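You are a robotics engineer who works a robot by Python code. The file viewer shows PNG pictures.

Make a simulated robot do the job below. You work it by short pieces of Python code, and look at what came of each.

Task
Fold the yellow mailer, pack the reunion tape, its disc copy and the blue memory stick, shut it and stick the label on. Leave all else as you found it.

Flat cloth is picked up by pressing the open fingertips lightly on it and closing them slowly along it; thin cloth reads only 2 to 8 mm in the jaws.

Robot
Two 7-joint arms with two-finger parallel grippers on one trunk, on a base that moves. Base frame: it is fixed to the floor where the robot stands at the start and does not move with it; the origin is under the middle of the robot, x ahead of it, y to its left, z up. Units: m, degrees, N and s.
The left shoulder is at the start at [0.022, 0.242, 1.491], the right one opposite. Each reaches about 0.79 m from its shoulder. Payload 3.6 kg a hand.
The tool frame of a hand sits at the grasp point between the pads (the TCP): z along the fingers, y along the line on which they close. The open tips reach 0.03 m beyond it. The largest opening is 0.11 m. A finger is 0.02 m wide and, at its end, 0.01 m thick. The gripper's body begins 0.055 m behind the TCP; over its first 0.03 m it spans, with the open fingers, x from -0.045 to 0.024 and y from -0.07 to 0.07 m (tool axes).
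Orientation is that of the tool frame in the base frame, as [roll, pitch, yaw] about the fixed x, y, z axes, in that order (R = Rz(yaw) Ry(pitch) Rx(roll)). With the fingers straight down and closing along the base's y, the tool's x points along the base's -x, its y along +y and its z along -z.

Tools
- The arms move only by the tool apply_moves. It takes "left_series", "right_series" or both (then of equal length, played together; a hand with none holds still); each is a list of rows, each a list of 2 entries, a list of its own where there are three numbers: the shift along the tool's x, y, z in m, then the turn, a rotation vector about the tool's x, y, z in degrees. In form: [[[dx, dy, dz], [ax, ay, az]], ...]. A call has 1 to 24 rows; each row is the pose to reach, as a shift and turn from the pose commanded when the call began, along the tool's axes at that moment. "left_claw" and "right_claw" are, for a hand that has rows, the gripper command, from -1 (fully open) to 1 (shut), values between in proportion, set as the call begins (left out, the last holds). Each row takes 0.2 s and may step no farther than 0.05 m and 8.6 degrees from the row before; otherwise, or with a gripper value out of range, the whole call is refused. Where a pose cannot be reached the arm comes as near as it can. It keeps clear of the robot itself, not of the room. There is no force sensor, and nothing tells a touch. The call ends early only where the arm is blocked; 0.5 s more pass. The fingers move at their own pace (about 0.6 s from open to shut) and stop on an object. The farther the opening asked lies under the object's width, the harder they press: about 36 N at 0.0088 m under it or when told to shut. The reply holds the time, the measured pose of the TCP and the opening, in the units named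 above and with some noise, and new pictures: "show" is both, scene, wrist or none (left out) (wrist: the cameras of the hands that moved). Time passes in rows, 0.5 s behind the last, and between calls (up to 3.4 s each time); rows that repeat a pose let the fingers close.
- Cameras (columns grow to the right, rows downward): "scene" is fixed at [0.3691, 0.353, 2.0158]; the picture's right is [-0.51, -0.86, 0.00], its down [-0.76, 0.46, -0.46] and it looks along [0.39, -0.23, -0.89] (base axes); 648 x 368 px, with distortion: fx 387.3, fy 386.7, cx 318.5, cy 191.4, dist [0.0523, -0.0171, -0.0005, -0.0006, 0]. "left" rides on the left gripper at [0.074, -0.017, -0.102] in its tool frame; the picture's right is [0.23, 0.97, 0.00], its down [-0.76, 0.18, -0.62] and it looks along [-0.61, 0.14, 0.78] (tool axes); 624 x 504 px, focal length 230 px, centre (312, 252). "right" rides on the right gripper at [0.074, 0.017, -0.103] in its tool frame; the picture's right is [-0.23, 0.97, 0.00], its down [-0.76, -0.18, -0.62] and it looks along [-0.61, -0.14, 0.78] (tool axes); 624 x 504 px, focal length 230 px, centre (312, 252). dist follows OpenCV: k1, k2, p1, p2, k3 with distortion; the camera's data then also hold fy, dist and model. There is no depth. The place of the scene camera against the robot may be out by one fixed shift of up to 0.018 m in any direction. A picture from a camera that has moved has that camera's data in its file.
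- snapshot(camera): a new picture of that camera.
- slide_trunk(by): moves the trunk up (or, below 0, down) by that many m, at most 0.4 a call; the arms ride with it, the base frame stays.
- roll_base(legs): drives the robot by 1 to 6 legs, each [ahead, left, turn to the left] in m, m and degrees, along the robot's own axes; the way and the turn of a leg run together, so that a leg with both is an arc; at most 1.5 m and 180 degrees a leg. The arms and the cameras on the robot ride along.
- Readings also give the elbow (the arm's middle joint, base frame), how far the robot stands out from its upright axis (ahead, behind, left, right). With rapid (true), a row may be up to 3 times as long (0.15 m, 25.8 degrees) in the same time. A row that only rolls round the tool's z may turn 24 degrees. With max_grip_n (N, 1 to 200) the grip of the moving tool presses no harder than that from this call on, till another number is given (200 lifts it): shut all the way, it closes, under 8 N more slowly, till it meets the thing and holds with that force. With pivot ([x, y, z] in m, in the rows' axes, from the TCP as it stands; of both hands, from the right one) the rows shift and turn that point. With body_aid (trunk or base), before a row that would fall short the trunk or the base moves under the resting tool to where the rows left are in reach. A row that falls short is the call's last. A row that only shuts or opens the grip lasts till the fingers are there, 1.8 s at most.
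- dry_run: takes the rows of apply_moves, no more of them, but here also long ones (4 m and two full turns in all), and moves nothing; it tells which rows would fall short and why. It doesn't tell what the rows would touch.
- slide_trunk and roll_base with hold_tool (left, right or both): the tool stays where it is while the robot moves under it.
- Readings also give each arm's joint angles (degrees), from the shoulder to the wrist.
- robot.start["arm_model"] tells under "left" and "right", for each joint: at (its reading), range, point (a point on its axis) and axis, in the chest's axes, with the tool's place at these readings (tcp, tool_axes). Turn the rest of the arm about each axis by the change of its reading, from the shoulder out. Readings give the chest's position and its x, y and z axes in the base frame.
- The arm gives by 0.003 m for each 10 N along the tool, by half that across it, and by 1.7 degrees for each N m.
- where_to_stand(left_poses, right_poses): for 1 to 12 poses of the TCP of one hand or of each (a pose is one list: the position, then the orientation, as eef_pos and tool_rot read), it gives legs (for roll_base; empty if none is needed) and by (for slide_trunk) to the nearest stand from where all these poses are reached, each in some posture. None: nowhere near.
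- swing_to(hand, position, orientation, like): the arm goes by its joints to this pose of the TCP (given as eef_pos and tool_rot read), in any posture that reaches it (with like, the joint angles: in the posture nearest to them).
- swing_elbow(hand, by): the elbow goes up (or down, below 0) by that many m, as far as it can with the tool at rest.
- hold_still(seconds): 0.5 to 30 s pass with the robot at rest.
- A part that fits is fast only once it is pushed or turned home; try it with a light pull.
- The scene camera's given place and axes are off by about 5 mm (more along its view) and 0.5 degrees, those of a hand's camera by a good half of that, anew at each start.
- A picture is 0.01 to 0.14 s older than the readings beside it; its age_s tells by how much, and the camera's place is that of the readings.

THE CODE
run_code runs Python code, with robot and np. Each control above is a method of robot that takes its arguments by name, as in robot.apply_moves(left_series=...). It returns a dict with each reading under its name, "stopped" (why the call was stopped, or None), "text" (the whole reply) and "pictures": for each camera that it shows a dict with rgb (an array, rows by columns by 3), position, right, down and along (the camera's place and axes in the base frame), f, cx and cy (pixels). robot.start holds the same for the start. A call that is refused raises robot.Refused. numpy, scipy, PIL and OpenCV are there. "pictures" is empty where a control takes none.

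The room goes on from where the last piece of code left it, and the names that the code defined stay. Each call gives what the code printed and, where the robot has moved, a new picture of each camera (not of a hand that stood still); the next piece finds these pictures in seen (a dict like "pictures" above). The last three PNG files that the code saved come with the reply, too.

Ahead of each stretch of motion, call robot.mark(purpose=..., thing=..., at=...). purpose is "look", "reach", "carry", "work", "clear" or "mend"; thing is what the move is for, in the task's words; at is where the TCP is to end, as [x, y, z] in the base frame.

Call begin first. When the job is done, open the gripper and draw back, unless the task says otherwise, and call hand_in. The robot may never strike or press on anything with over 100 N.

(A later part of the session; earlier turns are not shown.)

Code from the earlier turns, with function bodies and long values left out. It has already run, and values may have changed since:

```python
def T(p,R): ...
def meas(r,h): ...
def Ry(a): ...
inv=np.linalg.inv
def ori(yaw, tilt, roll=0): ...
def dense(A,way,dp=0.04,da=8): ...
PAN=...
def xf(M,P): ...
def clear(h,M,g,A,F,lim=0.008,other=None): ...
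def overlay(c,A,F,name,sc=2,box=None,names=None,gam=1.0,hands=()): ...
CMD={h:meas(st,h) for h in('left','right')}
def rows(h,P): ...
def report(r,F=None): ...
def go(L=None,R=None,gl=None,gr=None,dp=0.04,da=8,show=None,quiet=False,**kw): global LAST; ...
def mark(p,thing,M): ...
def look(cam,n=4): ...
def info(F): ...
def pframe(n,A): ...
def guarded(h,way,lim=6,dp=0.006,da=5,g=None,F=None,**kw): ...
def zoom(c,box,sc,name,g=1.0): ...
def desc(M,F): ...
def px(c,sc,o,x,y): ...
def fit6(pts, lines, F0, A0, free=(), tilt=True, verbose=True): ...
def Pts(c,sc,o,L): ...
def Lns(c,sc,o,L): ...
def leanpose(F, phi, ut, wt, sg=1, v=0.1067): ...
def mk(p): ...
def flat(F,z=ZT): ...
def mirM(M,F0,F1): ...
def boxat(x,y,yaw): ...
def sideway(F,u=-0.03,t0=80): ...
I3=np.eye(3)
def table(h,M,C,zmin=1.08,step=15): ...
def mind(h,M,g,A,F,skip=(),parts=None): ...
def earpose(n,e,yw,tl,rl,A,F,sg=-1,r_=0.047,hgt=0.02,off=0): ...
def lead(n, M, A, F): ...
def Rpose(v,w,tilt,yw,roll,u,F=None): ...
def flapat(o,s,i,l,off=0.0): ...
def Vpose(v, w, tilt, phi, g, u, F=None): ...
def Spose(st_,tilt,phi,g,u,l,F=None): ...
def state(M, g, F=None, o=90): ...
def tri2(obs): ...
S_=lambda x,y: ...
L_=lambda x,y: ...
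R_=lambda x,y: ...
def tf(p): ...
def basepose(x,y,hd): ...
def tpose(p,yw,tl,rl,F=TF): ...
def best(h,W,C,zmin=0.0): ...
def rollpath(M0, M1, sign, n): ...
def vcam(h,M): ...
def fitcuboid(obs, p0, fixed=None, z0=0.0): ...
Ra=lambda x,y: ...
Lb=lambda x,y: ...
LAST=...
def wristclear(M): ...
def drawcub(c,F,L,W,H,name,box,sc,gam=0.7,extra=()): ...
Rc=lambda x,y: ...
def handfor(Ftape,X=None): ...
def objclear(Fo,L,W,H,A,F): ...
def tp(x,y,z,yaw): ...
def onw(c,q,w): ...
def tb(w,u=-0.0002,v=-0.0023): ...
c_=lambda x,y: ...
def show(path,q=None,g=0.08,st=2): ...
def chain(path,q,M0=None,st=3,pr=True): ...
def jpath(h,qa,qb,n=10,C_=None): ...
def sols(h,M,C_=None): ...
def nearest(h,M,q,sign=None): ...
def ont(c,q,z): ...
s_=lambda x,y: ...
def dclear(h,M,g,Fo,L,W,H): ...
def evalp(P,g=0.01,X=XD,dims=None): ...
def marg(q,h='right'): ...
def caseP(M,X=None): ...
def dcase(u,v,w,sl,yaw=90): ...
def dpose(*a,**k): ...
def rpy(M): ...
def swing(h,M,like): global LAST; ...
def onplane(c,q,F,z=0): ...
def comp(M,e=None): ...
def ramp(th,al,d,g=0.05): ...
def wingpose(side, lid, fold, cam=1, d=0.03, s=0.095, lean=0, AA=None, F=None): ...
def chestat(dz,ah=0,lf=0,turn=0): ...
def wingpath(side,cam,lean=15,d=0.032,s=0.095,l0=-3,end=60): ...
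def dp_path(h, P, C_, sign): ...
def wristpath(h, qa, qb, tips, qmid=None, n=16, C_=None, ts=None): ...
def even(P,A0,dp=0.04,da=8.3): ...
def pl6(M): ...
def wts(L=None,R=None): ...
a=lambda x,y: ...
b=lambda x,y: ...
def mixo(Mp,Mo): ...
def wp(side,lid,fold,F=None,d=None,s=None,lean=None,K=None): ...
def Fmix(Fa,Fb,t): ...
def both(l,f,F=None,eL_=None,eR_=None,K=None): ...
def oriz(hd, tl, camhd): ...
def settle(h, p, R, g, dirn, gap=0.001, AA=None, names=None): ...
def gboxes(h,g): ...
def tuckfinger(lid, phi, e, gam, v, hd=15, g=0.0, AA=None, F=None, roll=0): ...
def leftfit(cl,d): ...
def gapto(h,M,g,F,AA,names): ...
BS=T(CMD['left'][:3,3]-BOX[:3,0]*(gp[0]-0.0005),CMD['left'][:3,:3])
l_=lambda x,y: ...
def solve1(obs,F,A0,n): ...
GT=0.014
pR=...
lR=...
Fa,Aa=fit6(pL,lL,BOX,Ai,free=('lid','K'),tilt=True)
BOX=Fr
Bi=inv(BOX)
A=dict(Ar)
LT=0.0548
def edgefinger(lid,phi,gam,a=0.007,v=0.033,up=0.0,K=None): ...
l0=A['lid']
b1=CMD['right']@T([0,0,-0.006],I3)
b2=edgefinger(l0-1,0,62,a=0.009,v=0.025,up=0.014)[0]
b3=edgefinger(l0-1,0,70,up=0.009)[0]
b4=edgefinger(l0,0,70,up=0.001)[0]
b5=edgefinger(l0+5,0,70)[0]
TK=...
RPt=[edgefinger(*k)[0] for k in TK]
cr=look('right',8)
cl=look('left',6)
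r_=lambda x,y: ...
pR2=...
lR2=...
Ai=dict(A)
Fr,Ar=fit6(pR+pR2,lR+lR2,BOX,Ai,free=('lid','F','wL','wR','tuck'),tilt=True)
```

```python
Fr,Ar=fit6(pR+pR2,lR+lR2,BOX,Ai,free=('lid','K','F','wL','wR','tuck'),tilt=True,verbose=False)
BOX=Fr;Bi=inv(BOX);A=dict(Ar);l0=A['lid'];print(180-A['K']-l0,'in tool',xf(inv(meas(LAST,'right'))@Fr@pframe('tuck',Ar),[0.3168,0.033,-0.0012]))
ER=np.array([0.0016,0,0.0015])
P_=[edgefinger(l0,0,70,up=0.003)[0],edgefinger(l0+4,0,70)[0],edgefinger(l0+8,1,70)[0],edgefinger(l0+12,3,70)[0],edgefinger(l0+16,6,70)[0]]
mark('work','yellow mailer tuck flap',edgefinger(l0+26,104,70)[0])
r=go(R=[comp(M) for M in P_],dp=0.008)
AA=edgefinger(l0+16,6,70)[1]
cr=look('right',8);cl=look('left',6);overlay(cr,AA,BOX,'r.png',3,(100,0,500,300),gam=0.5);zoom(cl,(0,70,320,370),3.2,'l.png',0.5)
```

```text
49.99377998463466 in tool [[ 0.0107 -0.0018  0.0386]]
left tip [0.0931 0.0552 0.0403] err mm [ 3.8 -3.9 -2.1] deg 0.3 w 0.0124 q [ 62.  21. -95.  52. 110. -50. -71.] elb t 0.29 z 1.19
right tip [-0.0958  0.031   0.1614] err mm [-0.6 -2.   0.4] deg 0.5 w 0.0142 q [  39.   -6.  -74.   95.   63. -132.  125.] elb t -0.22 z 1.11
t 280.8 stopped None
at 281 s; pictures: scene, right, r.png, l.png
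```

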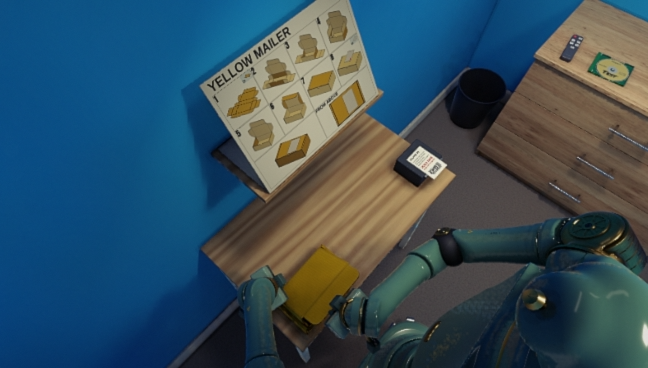

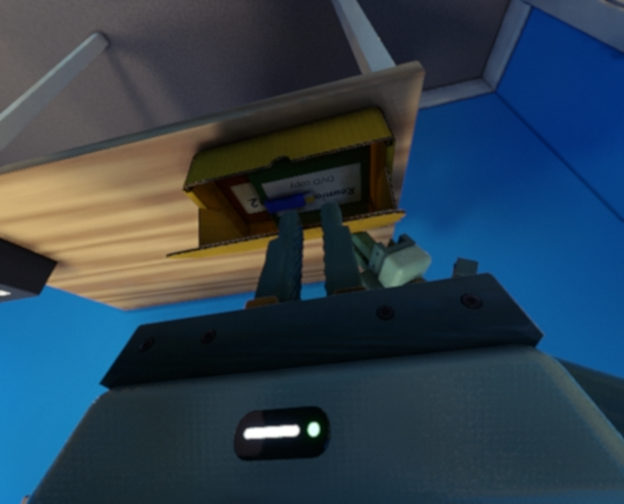

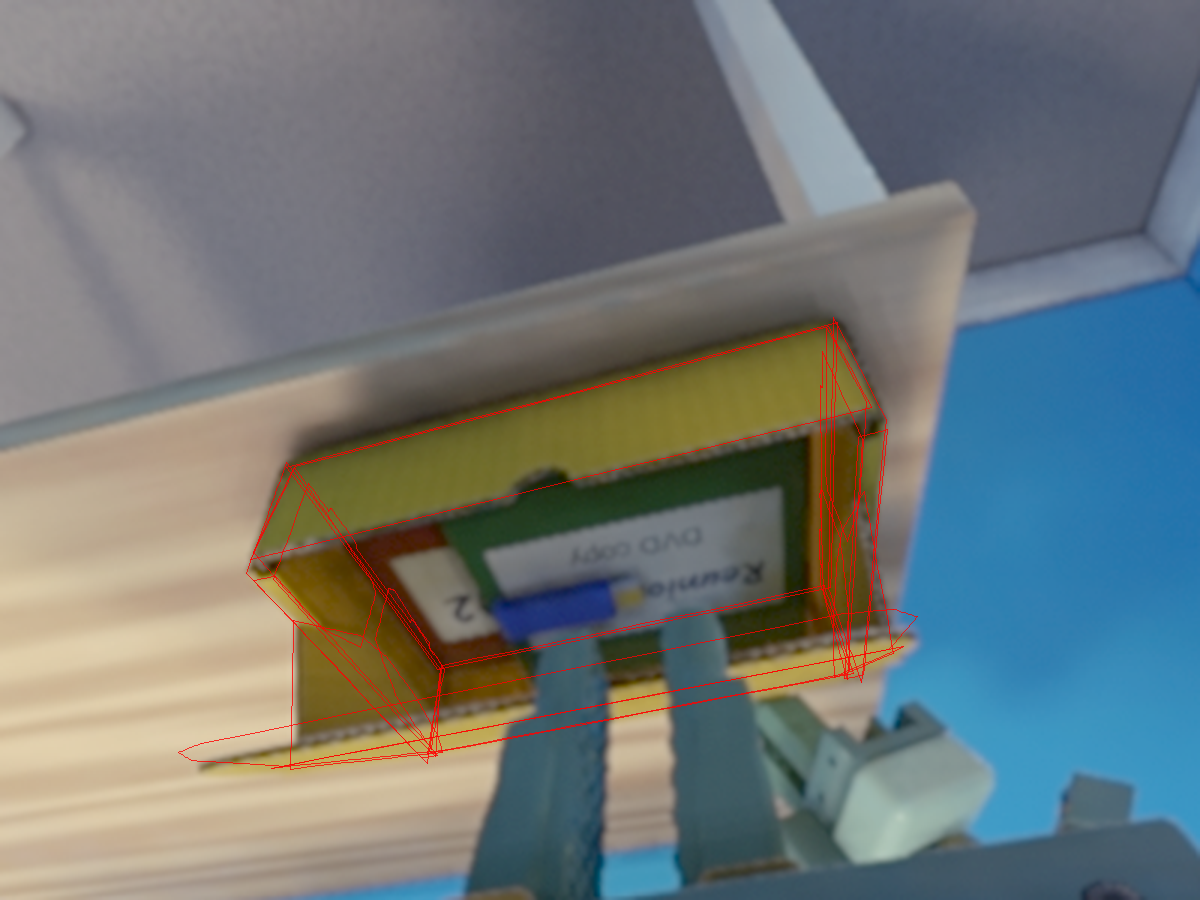

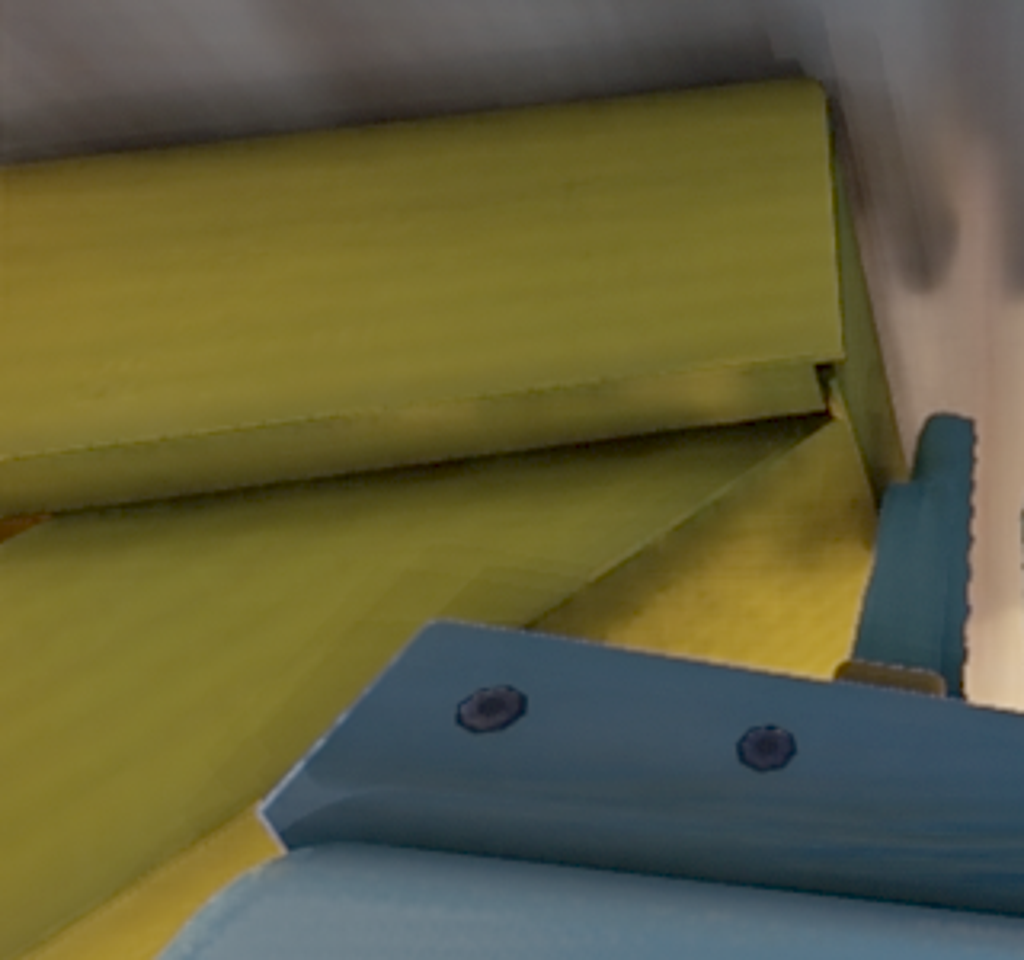

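```python
def tipx(cr,qs):
    Mm=meas(LAST,'right');Pl=Mm@T([0,0,0.031],I3);P=[xf(inv(Mm),onplane(cr,q,Pl))[0] for q in qs];P=np.array(P);c=np.polyfit(P[:,1],P[:,0],1);return P.round(4),round(c[1],4)
r_=lambda x,y:px(cr,3,(100,0),x,y)
print(tipx(cr,[r_(300,743),r_(500,705),r_(640,677),r_(800,648)]))
pL,lL=leftfit(cl,[(822,80),(843,358),(826,412),(10,164),(10,457),(700,508),(525,627),(905,460),(878,515)]);lL.append((cl,px(cl,3.2,(0,70),35,950),'lid',(0.14,0.099,-0.0012),(0.25,0.099,-0.0012)))
Fa,Aa=fit6(pL,lL,Fa,Aa,free=('lid','K'),tilt=True);info(Fa);print('psi',180-Aa['K']-Aa['lid'])
zoom(cr,(150,130,430,280),4.4,'r.png',0.5);cs=look('scene',10);overlay(cs,AA,BOX,'s.png',7,(260,230,390,350),gam=0.7)
```

```text
(array([[-0.0031, -0.0838,  0.031 ],
       [-0.0038, -0.0334,  0.031 ],
       [-0.004 , -0.0005,  0.031 ],
       [-0.0049,  0.0347,  0.031 ]]), np.float64(-0.0042))
shift mm [ 3.1 -2.1 -5.8] yaw/rx/ry [-0.2   1.43 -0.44] {'lid': 57.1, 'K': 91.1} res [ 0.5 -0.4 -0.3 -1.6 -0.1 -0.3 -0.5 -0.2  2.1  0.4 -0.3 -1.  -0.8]
yaw 17.2 centre in table frame [ 0.0992 -0.1551 -0.0059]
psi 31.75540193157041
at 281 s; pictures: r.png, s.png
```

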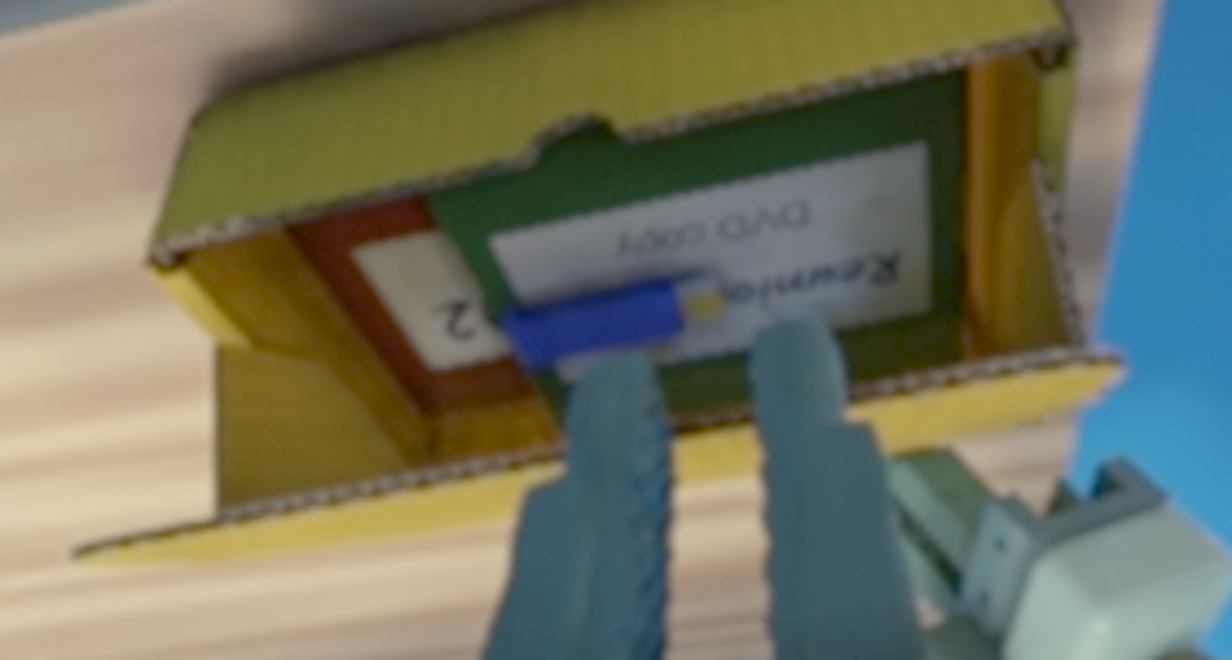

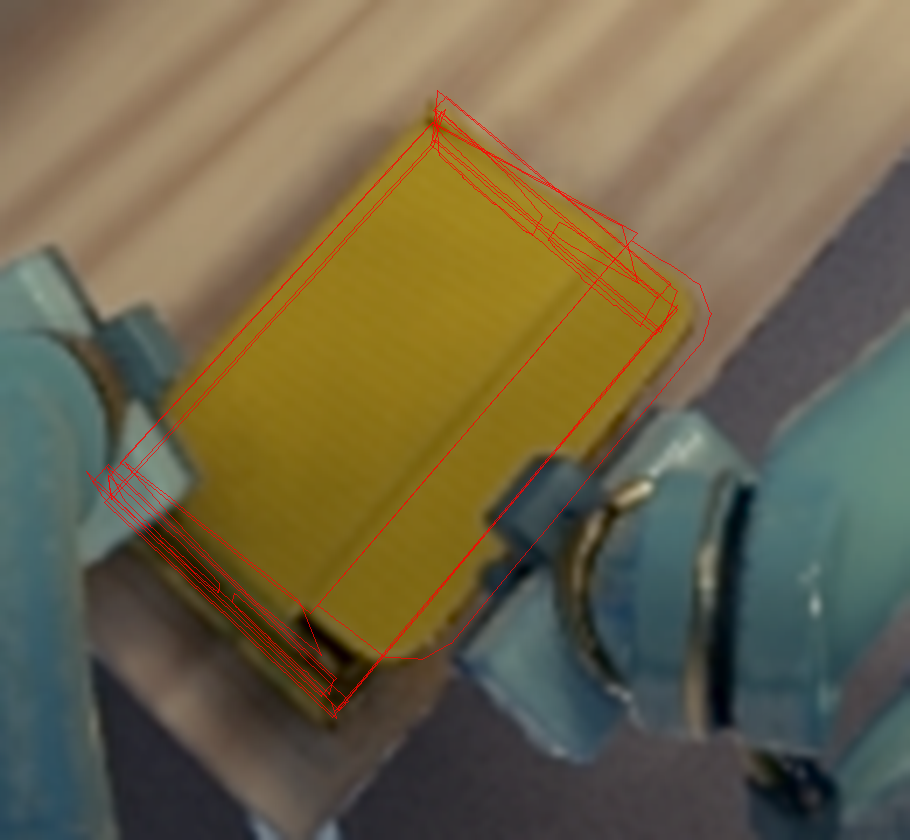

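```python
r_=lambda x,y:px(cr,4.4,(150,130),x,y);r3_=lambda x,y:px(cr,3,(100,0),x,y)
pR3=[(cr,r3_(288,463),'oR',(-0.0685,-0.11,-0.0012)),(cr,r3_(832,320),'oL',(-0.0685,0.11,-0.0012)),(cr,r_(149,262),'oR',(-0.0685,-0.173,-0.0012)),(cr,r_(1076,45),'oL',(-0.0685,0.173,-0.0012)),(cr,r_(218,343),'wR',(0.235,-0.1515,0)),(cr,r_(1040,170),'wL',(0.235,0.1515,0))]
lR3=[(cr,r_(220,516),'tuck',(0.3168,-0.07,0),(0.3168,0.07,0)),(cr,r_(1000,365),'tuck',(0.3168,-0.07,0),(0.3168,0.07,0)),(cr,r_(300,217),'F',(-0.1285,-0.1,0),(-0.1285,0.1,0)),(cr,r_(900,75),'F',(-0.1285,-0.1,0),(-0.1285,0.1,0)),
     (cr,r_(500,522),'lid',(0.13,-0.1,-0.0012),(0.13,0.1,-0.0012)),(cr,r_(900,450),'lid',(0.13,-0.1,-0.0012),(0.13,0.1,-0.0012))]
Ai=dict(A);Ai.update(lid=l0+16,tuck=5)
for fr in(('lid','F','wL','wR','tuck'),('lid','K','F','wL','wR','tuck')):
    F5,A5=fit6(pR3,lR3,BOX,Ai,free=fr,tilt=False);info(F5);print('psi',180-A5['K']-A5['lid'],'tip in tool',xf(inv(meas(LAST,'right'))@F5@pframe('tuck',A5),[0.3168,0.033,-0.0012]))
overlay(cr,A5,F5,'r.png',4.4,(150,100,430,280),gam=0.5)
Ml=meas(LAST,'left')
for q in((133,265),(485,318),(83,323),(525,376)):
    print([xf(inv(Ml),onplane(cl,q,Ml@T([0.024,0,0],Ry(90))))[0].round(4),xf(inv(Ml),onplane(cl,q,Ml@T([0,0,-0.055],I3)))[0].round(4)])
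```

```text
shift mm [ 1.1 -0.4 -0. ] yaw/rx/ry [-0.29  0.   -0.  ] {'lid': 49.9, 'F': 84.8, 'wL': 88.0, 'wR': 91.4, 'tuck': 5.6} res [-1.   0.4  1.6  0.6 -2.3  2.1  1.9  0.9  0.2  1.  -0.2 -0.9 -0.   0.  -0.1  0.1  0.6  1.1]
yaw 17.6 centre in table frame [ 0.0969 -0.1542  0.0007]
psi 34.904314595713146 tip in tool [[-0.0034  0.002   0.0281]]
shift mm [ 0.9 -0.4 -0. ] yaw/rx/ry [-0.3  0.  -0. ] {'lid': 52.4, 'K': 93.5, 'F': 85.0, 'wL': 87.5, 'wR': 90.0, 'tuck': 3.9} res [-1.1  0.2  1.6  0.3 -2.5  1.9  1.9  0.7  0.2  0.9 -0.2 -0.8 -0.   0.  -0.1  0.1 -0.3  0.2]
yaw 17.6 centre in table frame [ 0.0967 -0.1543  0.0007]
psi 34.089333947669715 tip in tool [[-0.004   0.002   0.0291]]
[array([ 0.024 , -0.0503, -0.0604]), array([ 0.018 , -0.0547, -0.055 ])]
[array([ 0.024 ,  0.0539, -0.0597]), array([ 0.0188,  0.0611, -0.055 ])]
[array([ 0.024 , -0.0498, -0.0776]), array([-0.0171, -0.0798, -0.055 ])]
[array([ 0.024 ,  0.0539, -0.0776]), array([-0.0171,  0.1111, -0.055 ])]
at 281 s; pictures: r.png
```

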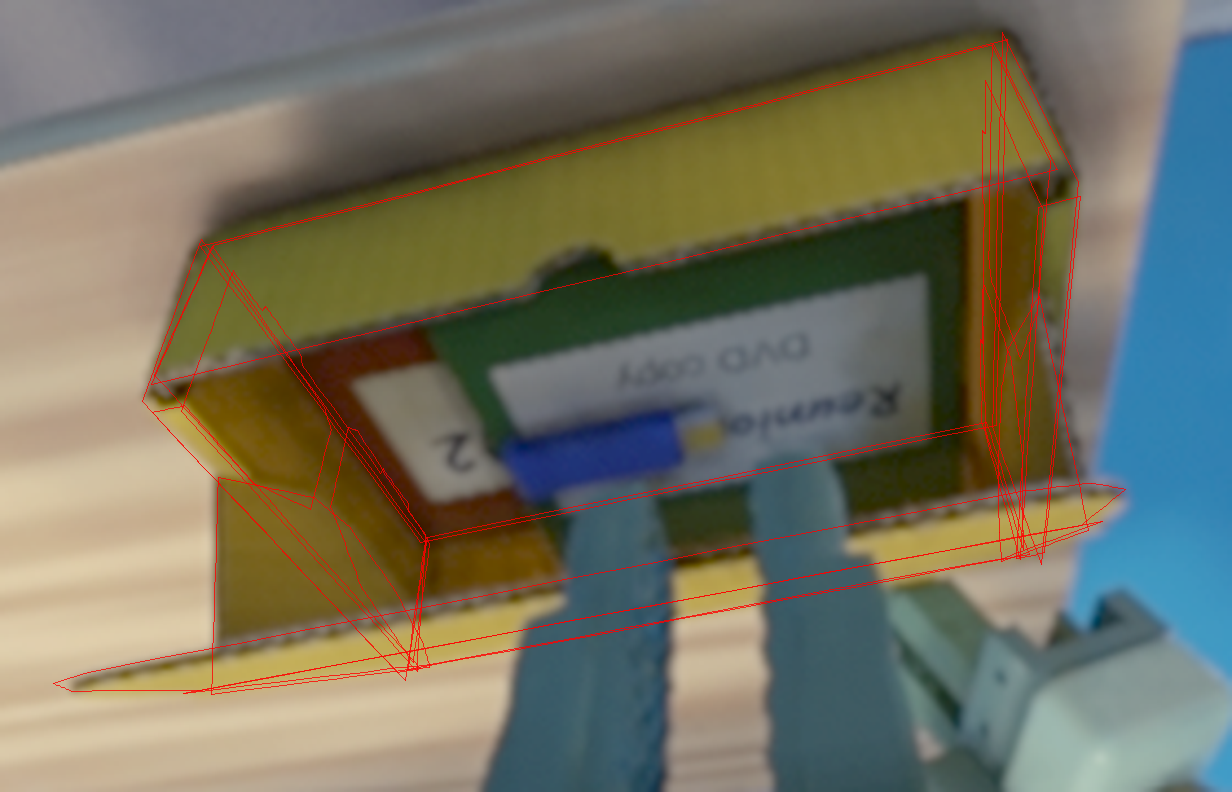

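```python
BOX=F5;Bi=inv(BOX);A=dict(A5)
def ef(psi,phi,gam,a=0.014): return edgefinger(180-A['K']-psi,phi,gam,a=a,v=0.033)
ER=np.array([-0.0006,-0.002,0.0008])
print(desc(comp(ef(34.1,3.9,70)[0]),BOX),desc(CMD['right'],BOX))
P_=[comp(ef(*k)[0]) for k in((33.3,12,69),(32.3,22,67),(31.2,33,65),(30,46,63))]
r=go(R=P_,dp=0.009)
AA=ef(30,46,63)[1]
cr=look('right',8);cl=look('left',6);overlay(cr,AA,BOX,'r.png',3,(80,30,500,300),gam=0.5);zoom(cl,(0,70,320,370),3.2,'l.png',0.5)
```

```text
tip [-0.097  0.035  0.161] tilt 20 head -0 xaxis [-0.94  0.   -0.34] tip [-0.096  0.033  0.161] tilt 20 head 0 xaxis [-0.94 -0.   -0.34]
left tip [0.0934 0.0576 0.0406] err mm [ 5.2 -2.3 -1.8] deg 0.4 w 0.0113 q [ 62.  21. -94.  51. 110. -50. -71.] elb t 0.29 z 1.19
right tip [-0.1106  0.0357  0.1127] err mm [-3.8  0.7  2.3] deg 0.5 w 0.0142 q [  38.   -4.  -84.   91.   48. -118.  125.] elb t -0.23 z 1.10
t 282.8 stopped None
at 283 s; pictures: scene, right, r.png, l.png
```

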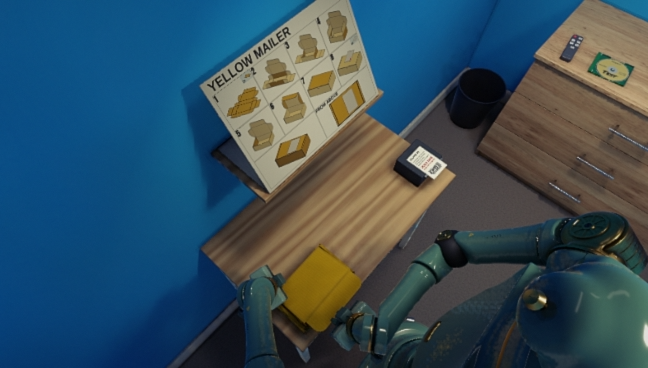

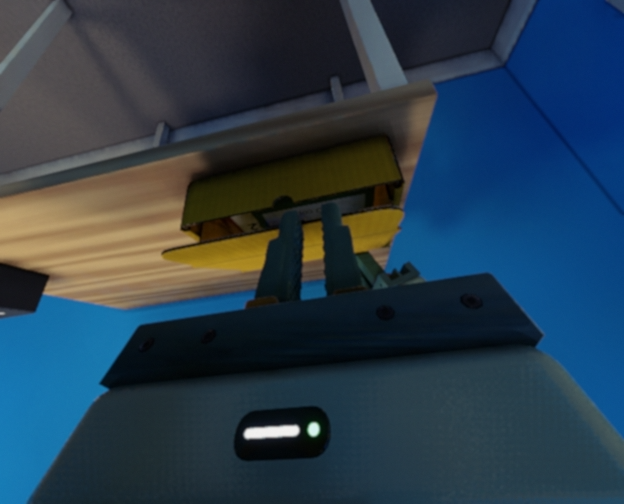

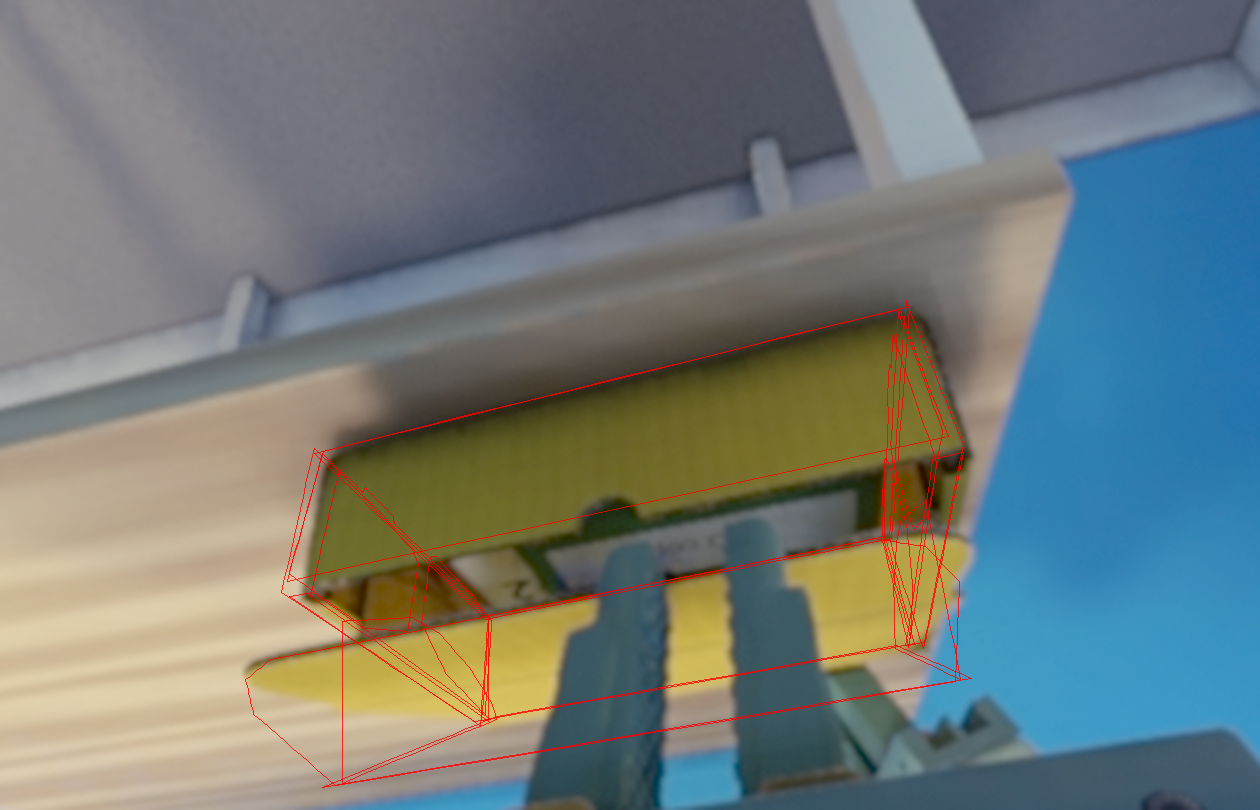

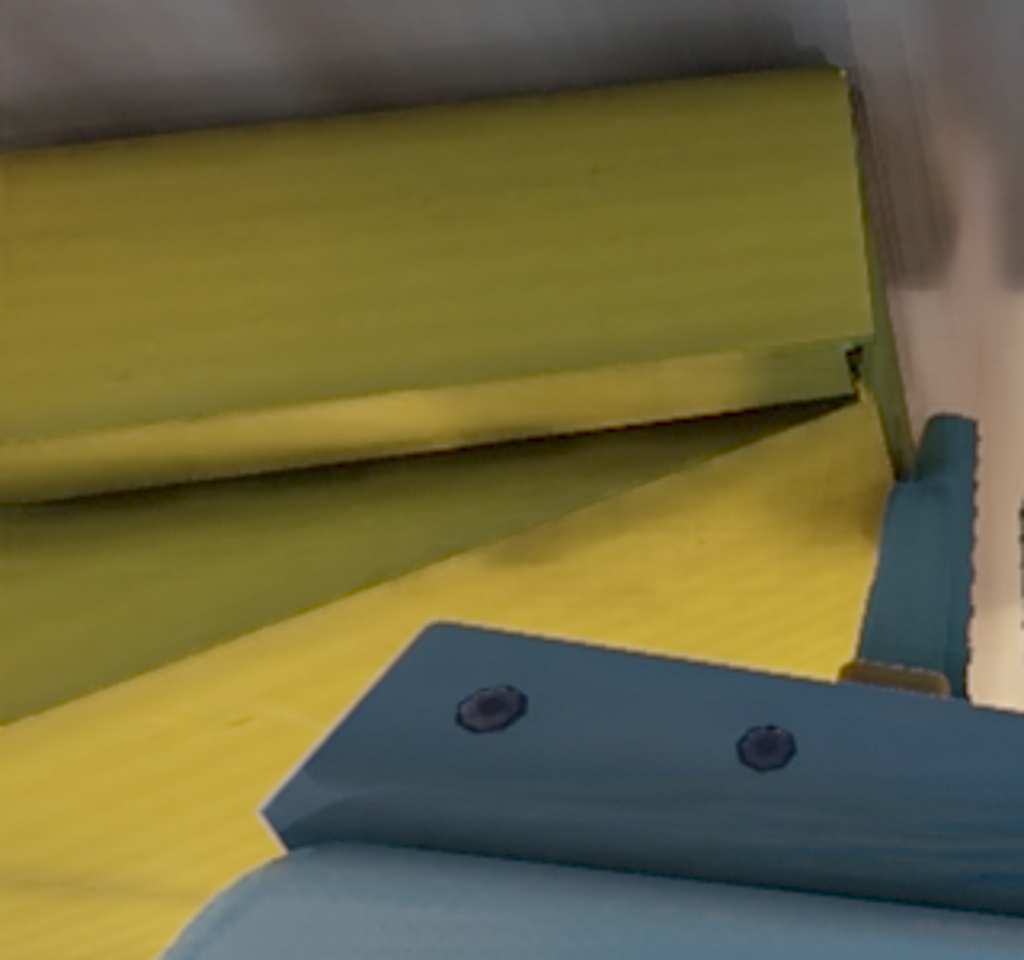

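```python
cl=look('left',8)
pL,lL=leftfit(cl,[(843,68),(872,335),(856,394),(10,152),(10,440),(700,462),(10,722),(913,470),(897,478)])
Ai=dict(Aa);Ai['lid']=72;Fa,Aa=fit6(pL,lL,Fa,Ai,free=('lid','K'),tilt=False);info(Fa);print('psi',180-Aa['K']-Aa['lid'])
zoom(cr,(150,120,430,290),4.4,'r.png',0.5);cs=look('scene',10);zoom(cs,(260,230,390,350),7,'s.png',0.7)
```

```text
shift mm [ 6.9  3.9 -0. ] yaw/rx/ry [-0.13 -0.    0.  ] {'lid': 74.3, 'K': 90.1} res [ 0.4 -2.4  0.1  0.4 -1.2  1.1  1.4 -0.4  3.1 -1.   1.4 -0.6]
yaw 17.1 centre in table frame [ 0.106  -0.1511 -0.0056]
psi 15.578987762180617
at 283 s; pictures: r.png, s.png
```

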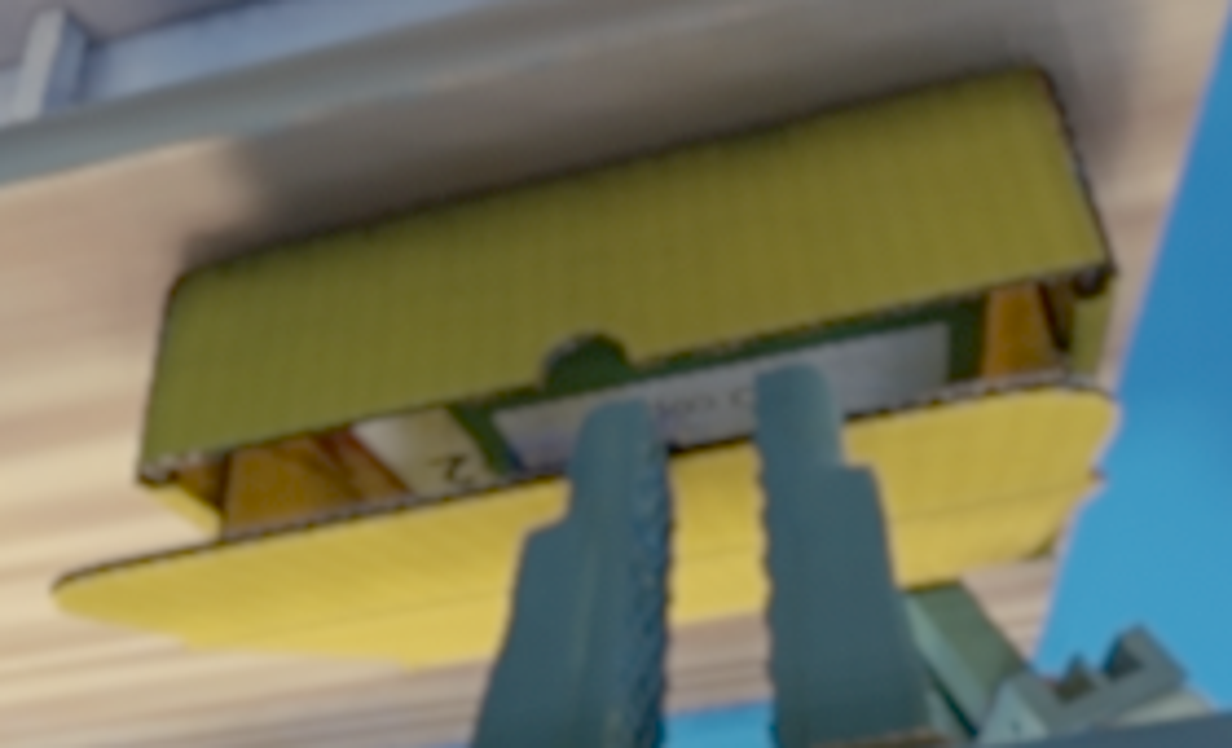

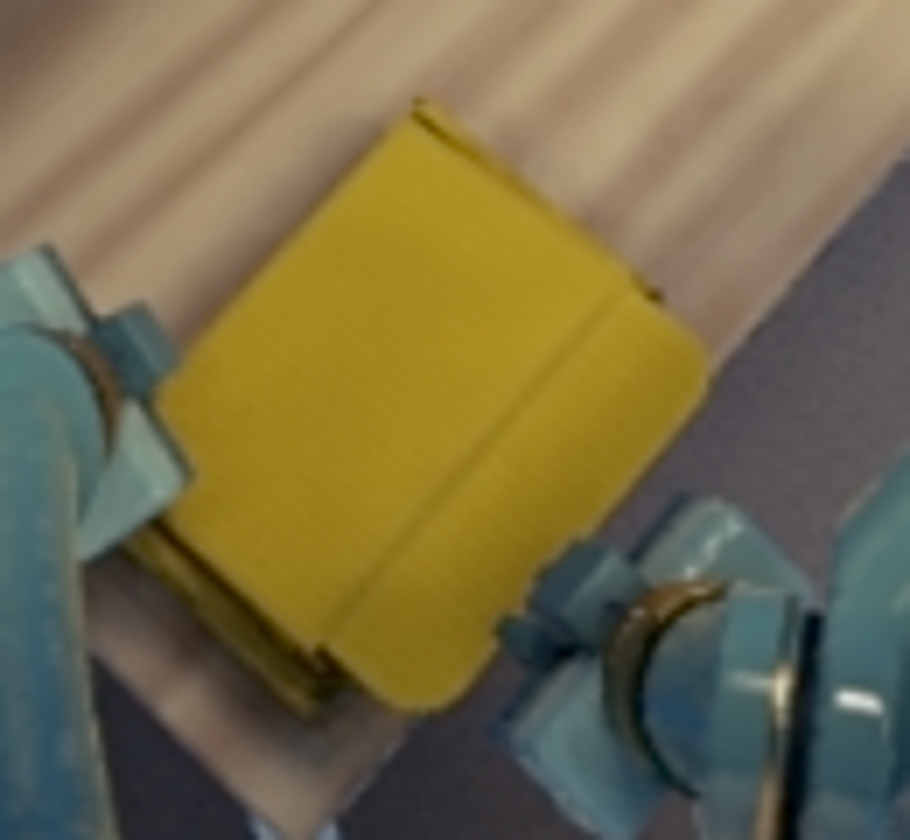

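```python
import inspect
print(A5); print(info(F5)); print(Aa, info(Fa))
print(PAN)
```

```text
{'F': np.float64(85.00104518612287), 'eFR': 91, 'eFL': 91, 'K': np.float64(93.46874818979974), 'lid': np.float64(52.441917862530545), 'eKL': 91, 'eKR': 91, 'oL': 88, 'sL': 90, 'iL': 92, 'oR': 88, 'sR': 90, 'iR': 92, 'wL': np.float64(87.5351969036372), 'wR': np.float64(90.03827318749882), 'tuck': np.float64(3.932228835049933)}
yaw 17.6 centre in table frame [ 0.0967 -0.1543  0.0007]
None
yaw 17.1 centre in table frame [ 0.106  -0.1511 -0.0056]
{'F': 85, 'eFR': 91, 'eFL': 91, 'K': np.float64(90.08560897293164), 'lid': np.float64(74.33540326488774), 'eKL': 91, 'eKR': 91, 'oL': 88, 'sL': 90, 'iL': 92, 'oR': 88, 'sR': 90, 'iR': 92, 'wL': 91, 'wR': 91, 'tuck': 0} None
{'base': (None, None, None, [(-0.067, -0.11), (0.067, -0.11), (0.067, 0.11), (-0.067, 0.11)]), 'F': ('base', (-0.067, 0), (0, 1, 0), [(-0.1285, -0.107), (-0.067, -0.107), (-0.067, 0.107), (-0.1285, 0.107)]), 'K': ('base', (0.067, 0), (0, -1, 0), [(0.067, -0.107), (0.13, -0.107), (0.13, 0.107), (0.067, 0.107)]), 'lid': ('K', (0.13, 0), (0, -1, 0), [(0.13, -0.099), (0.262, -0.099), (0.262, 0.099), (0.13, 0.099)]), 'tuck': ('lid', (0.262, 0), (0, -1, 0), [(0.262, -0.095), (0.3, -0.094), (0.313, -0.086), (0.318, -0.075), (0.318, 0.075), (0.313, 0.086), (0.3, 0.094), (0.262, 0.095)]), 'eFL': ('F', (0, 0.107), (1, 0, 0), [(-0.0695, 0.107), (-0.1265, 0.107), (-0.1235, 0.146), (-0.11, 0.17), (-0.0735, 0.17), (-0.0695, 0.165)]), 'eKL': ('K', (0, 0.107), (1, 0, 0), [(0.0695, 0.107), (0.1265, 0.107), (0.1235, 0.146), (0.11, 0.17), (0.0735, 0.17), (0.0695, 0.165)]), 'wL': ('lid', (0, 0.099), (1, 0, 0), [(0.133, 0.099), (0.254, 0.099), (0.235, 0.152), (0.19, 0.152), (0.172, 0.145), (0.15, 0.127), (0.135, 0.108)]), 'oL': ('base', (0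, 0.11), (1, 0, 0), [(-0.0685, 0.11), (0.0685, 0.11), (0.0685, 0.173), (-0.0685, 0.173)]), 'sL': ('oL', (0, 0.173), (1, 0, 0), [(-0.064, 0.173), (0.064, 0.173), (0.064, 0.182), (-0.064, 0.182)]), 'iL': ('sL', (0, 0.182), (1, 0, 0), [(-0.0635, 0.182), (0.0635, 0.182), (0.06, 0.241), (0.046, 0.241), (0.045, 0.244), (0.026, 0.244), (0.025, 0.241), (-0.025, 0.241), (-0.026, 0.244), (-0.045, 0.244), (-0.046, 0.241), (-0.06, 0.241)]), 'eFR': ('F', (0, -0.107), (-1, 0, 0), [(-0.0695, -0.107), (-0.1265, -0.107), (-0.1235, -0.146), (-0.11, -0.17), (-0.0735, -0.17), (-0.0695, -0.165)]), 'eKR': ('K', (0, -0.107), (-1, 0, 0), [(0.0695, -0.107), (0.1265, -0.107), (0.1235, -0.146), (0.11, -0.17), (0.0735, -0.17), (0.0695, -0.165)]), 'wR': ('lid', (0, -0.099), (-1, 0, 0), [(0.133, -0.099), (0.254, -0.099), (0.235, -0.152), (0.19, -0.152), (0.172, -0.145), (0.15, -0.127), (0.135, -0.108)]), 'oR': ('base', (0, -0.11), (-1, 0, 0), [(-0.0685, -0.11), (0.0685, -0.11), (0.0685, -0.173), (-0.0685, -0.173)]), 'sR': ('oR', (0, -0.173), (-1, 0, 0), [(-0.064, -0.173), (0.064, -0.173), (0.064, -0.182), (-0.064, -0.182)]), 'iR': ('sR', (0, -0.182), (-1, 0, 0), [(-0.0635, -0.182), (0.0635, -0.182), (0.06, -0.241), (0.046, -0.241), (0.045, -0.244), (0.026, -0.244), (0.025, -0.241), (-0.025, -0.241), (-0.026, -0.244), (-0.045, -0.244), (-0.046, -0.241), (-0.06, -0.241)])}
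at 283 s; pictures: none, as the robot has not moved
```

```python
print(LT)
cs=look('scene',4);cl=look('left',4);cr=look('right',4)
report(LAST)
zoom(cs,(0,0,648,368),2,'s.png');zoom(cl,(0,0,624,504),2,'l.png');zoom(cr,(0,0,624,504),2,'r.png')
```

```text
0.0548
left tip [0.0934 0.0576 0.0406] err mm [ 5.2 -2.3 -1.8] deg 0.4 w 0.0113 q [ 62.  21. -94.  51. 110. -50. -71.] elb t 0.29 z 1.19
right tip [-0.1106  0.0357  0.1127] err mm [-3.8  0.7  2.3] deg 0.5 w 0.0142 q [  38.   -4.  -84.   91.   48. -118.  125.] elb t -0.23 z 1.10
t 282.8 stopped None
at 283 s; pictures: s.png, l.png, r.png
```

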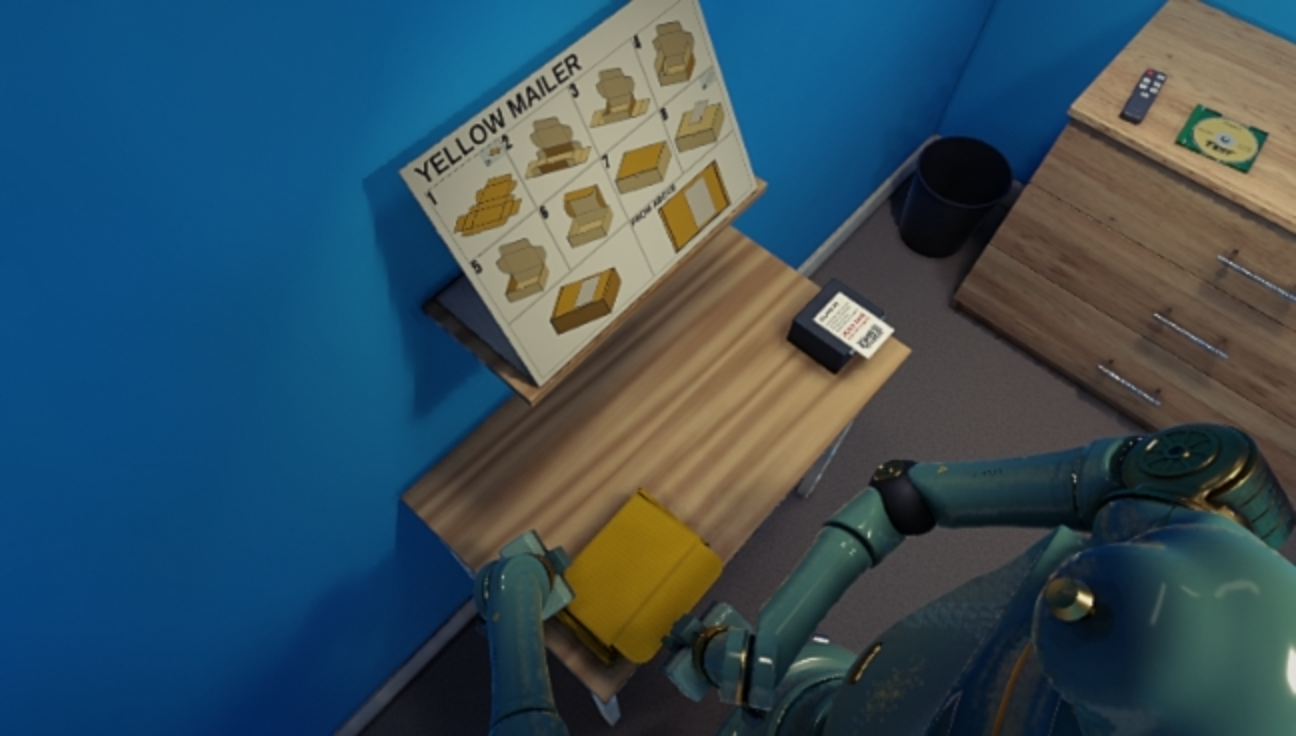

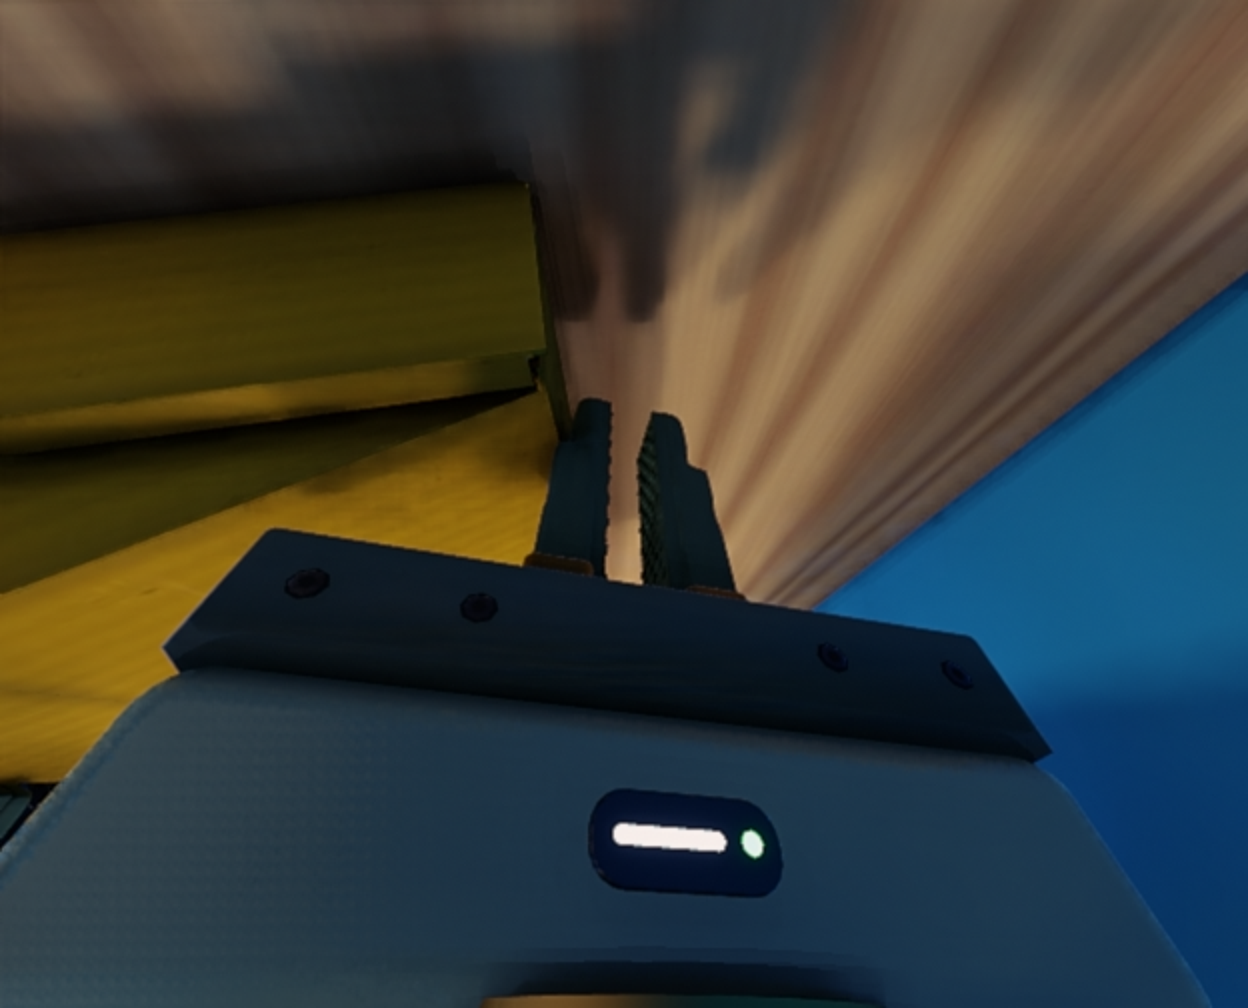

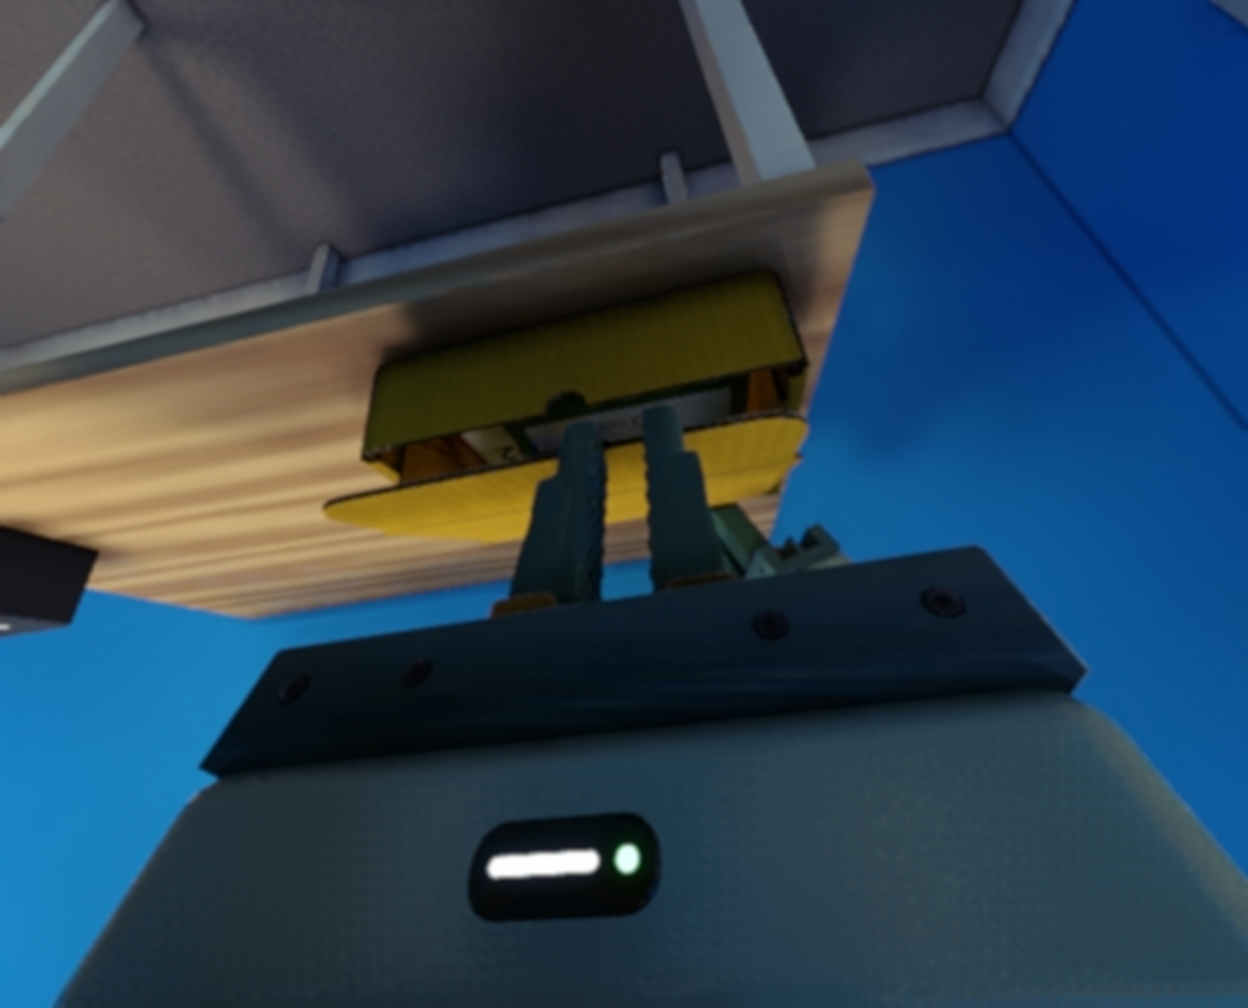

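```python
zoom(cr,(150,120,430,290),4.4,'r.png',0.8)
zoom(cs,(260,230,380,350),9,'s.png',0.8)
zoom(cl,(0,70,320,420),3.2,'l.png',0.7)
```

```text
at 283 s; pictures: r.png, s.png, l.png
```

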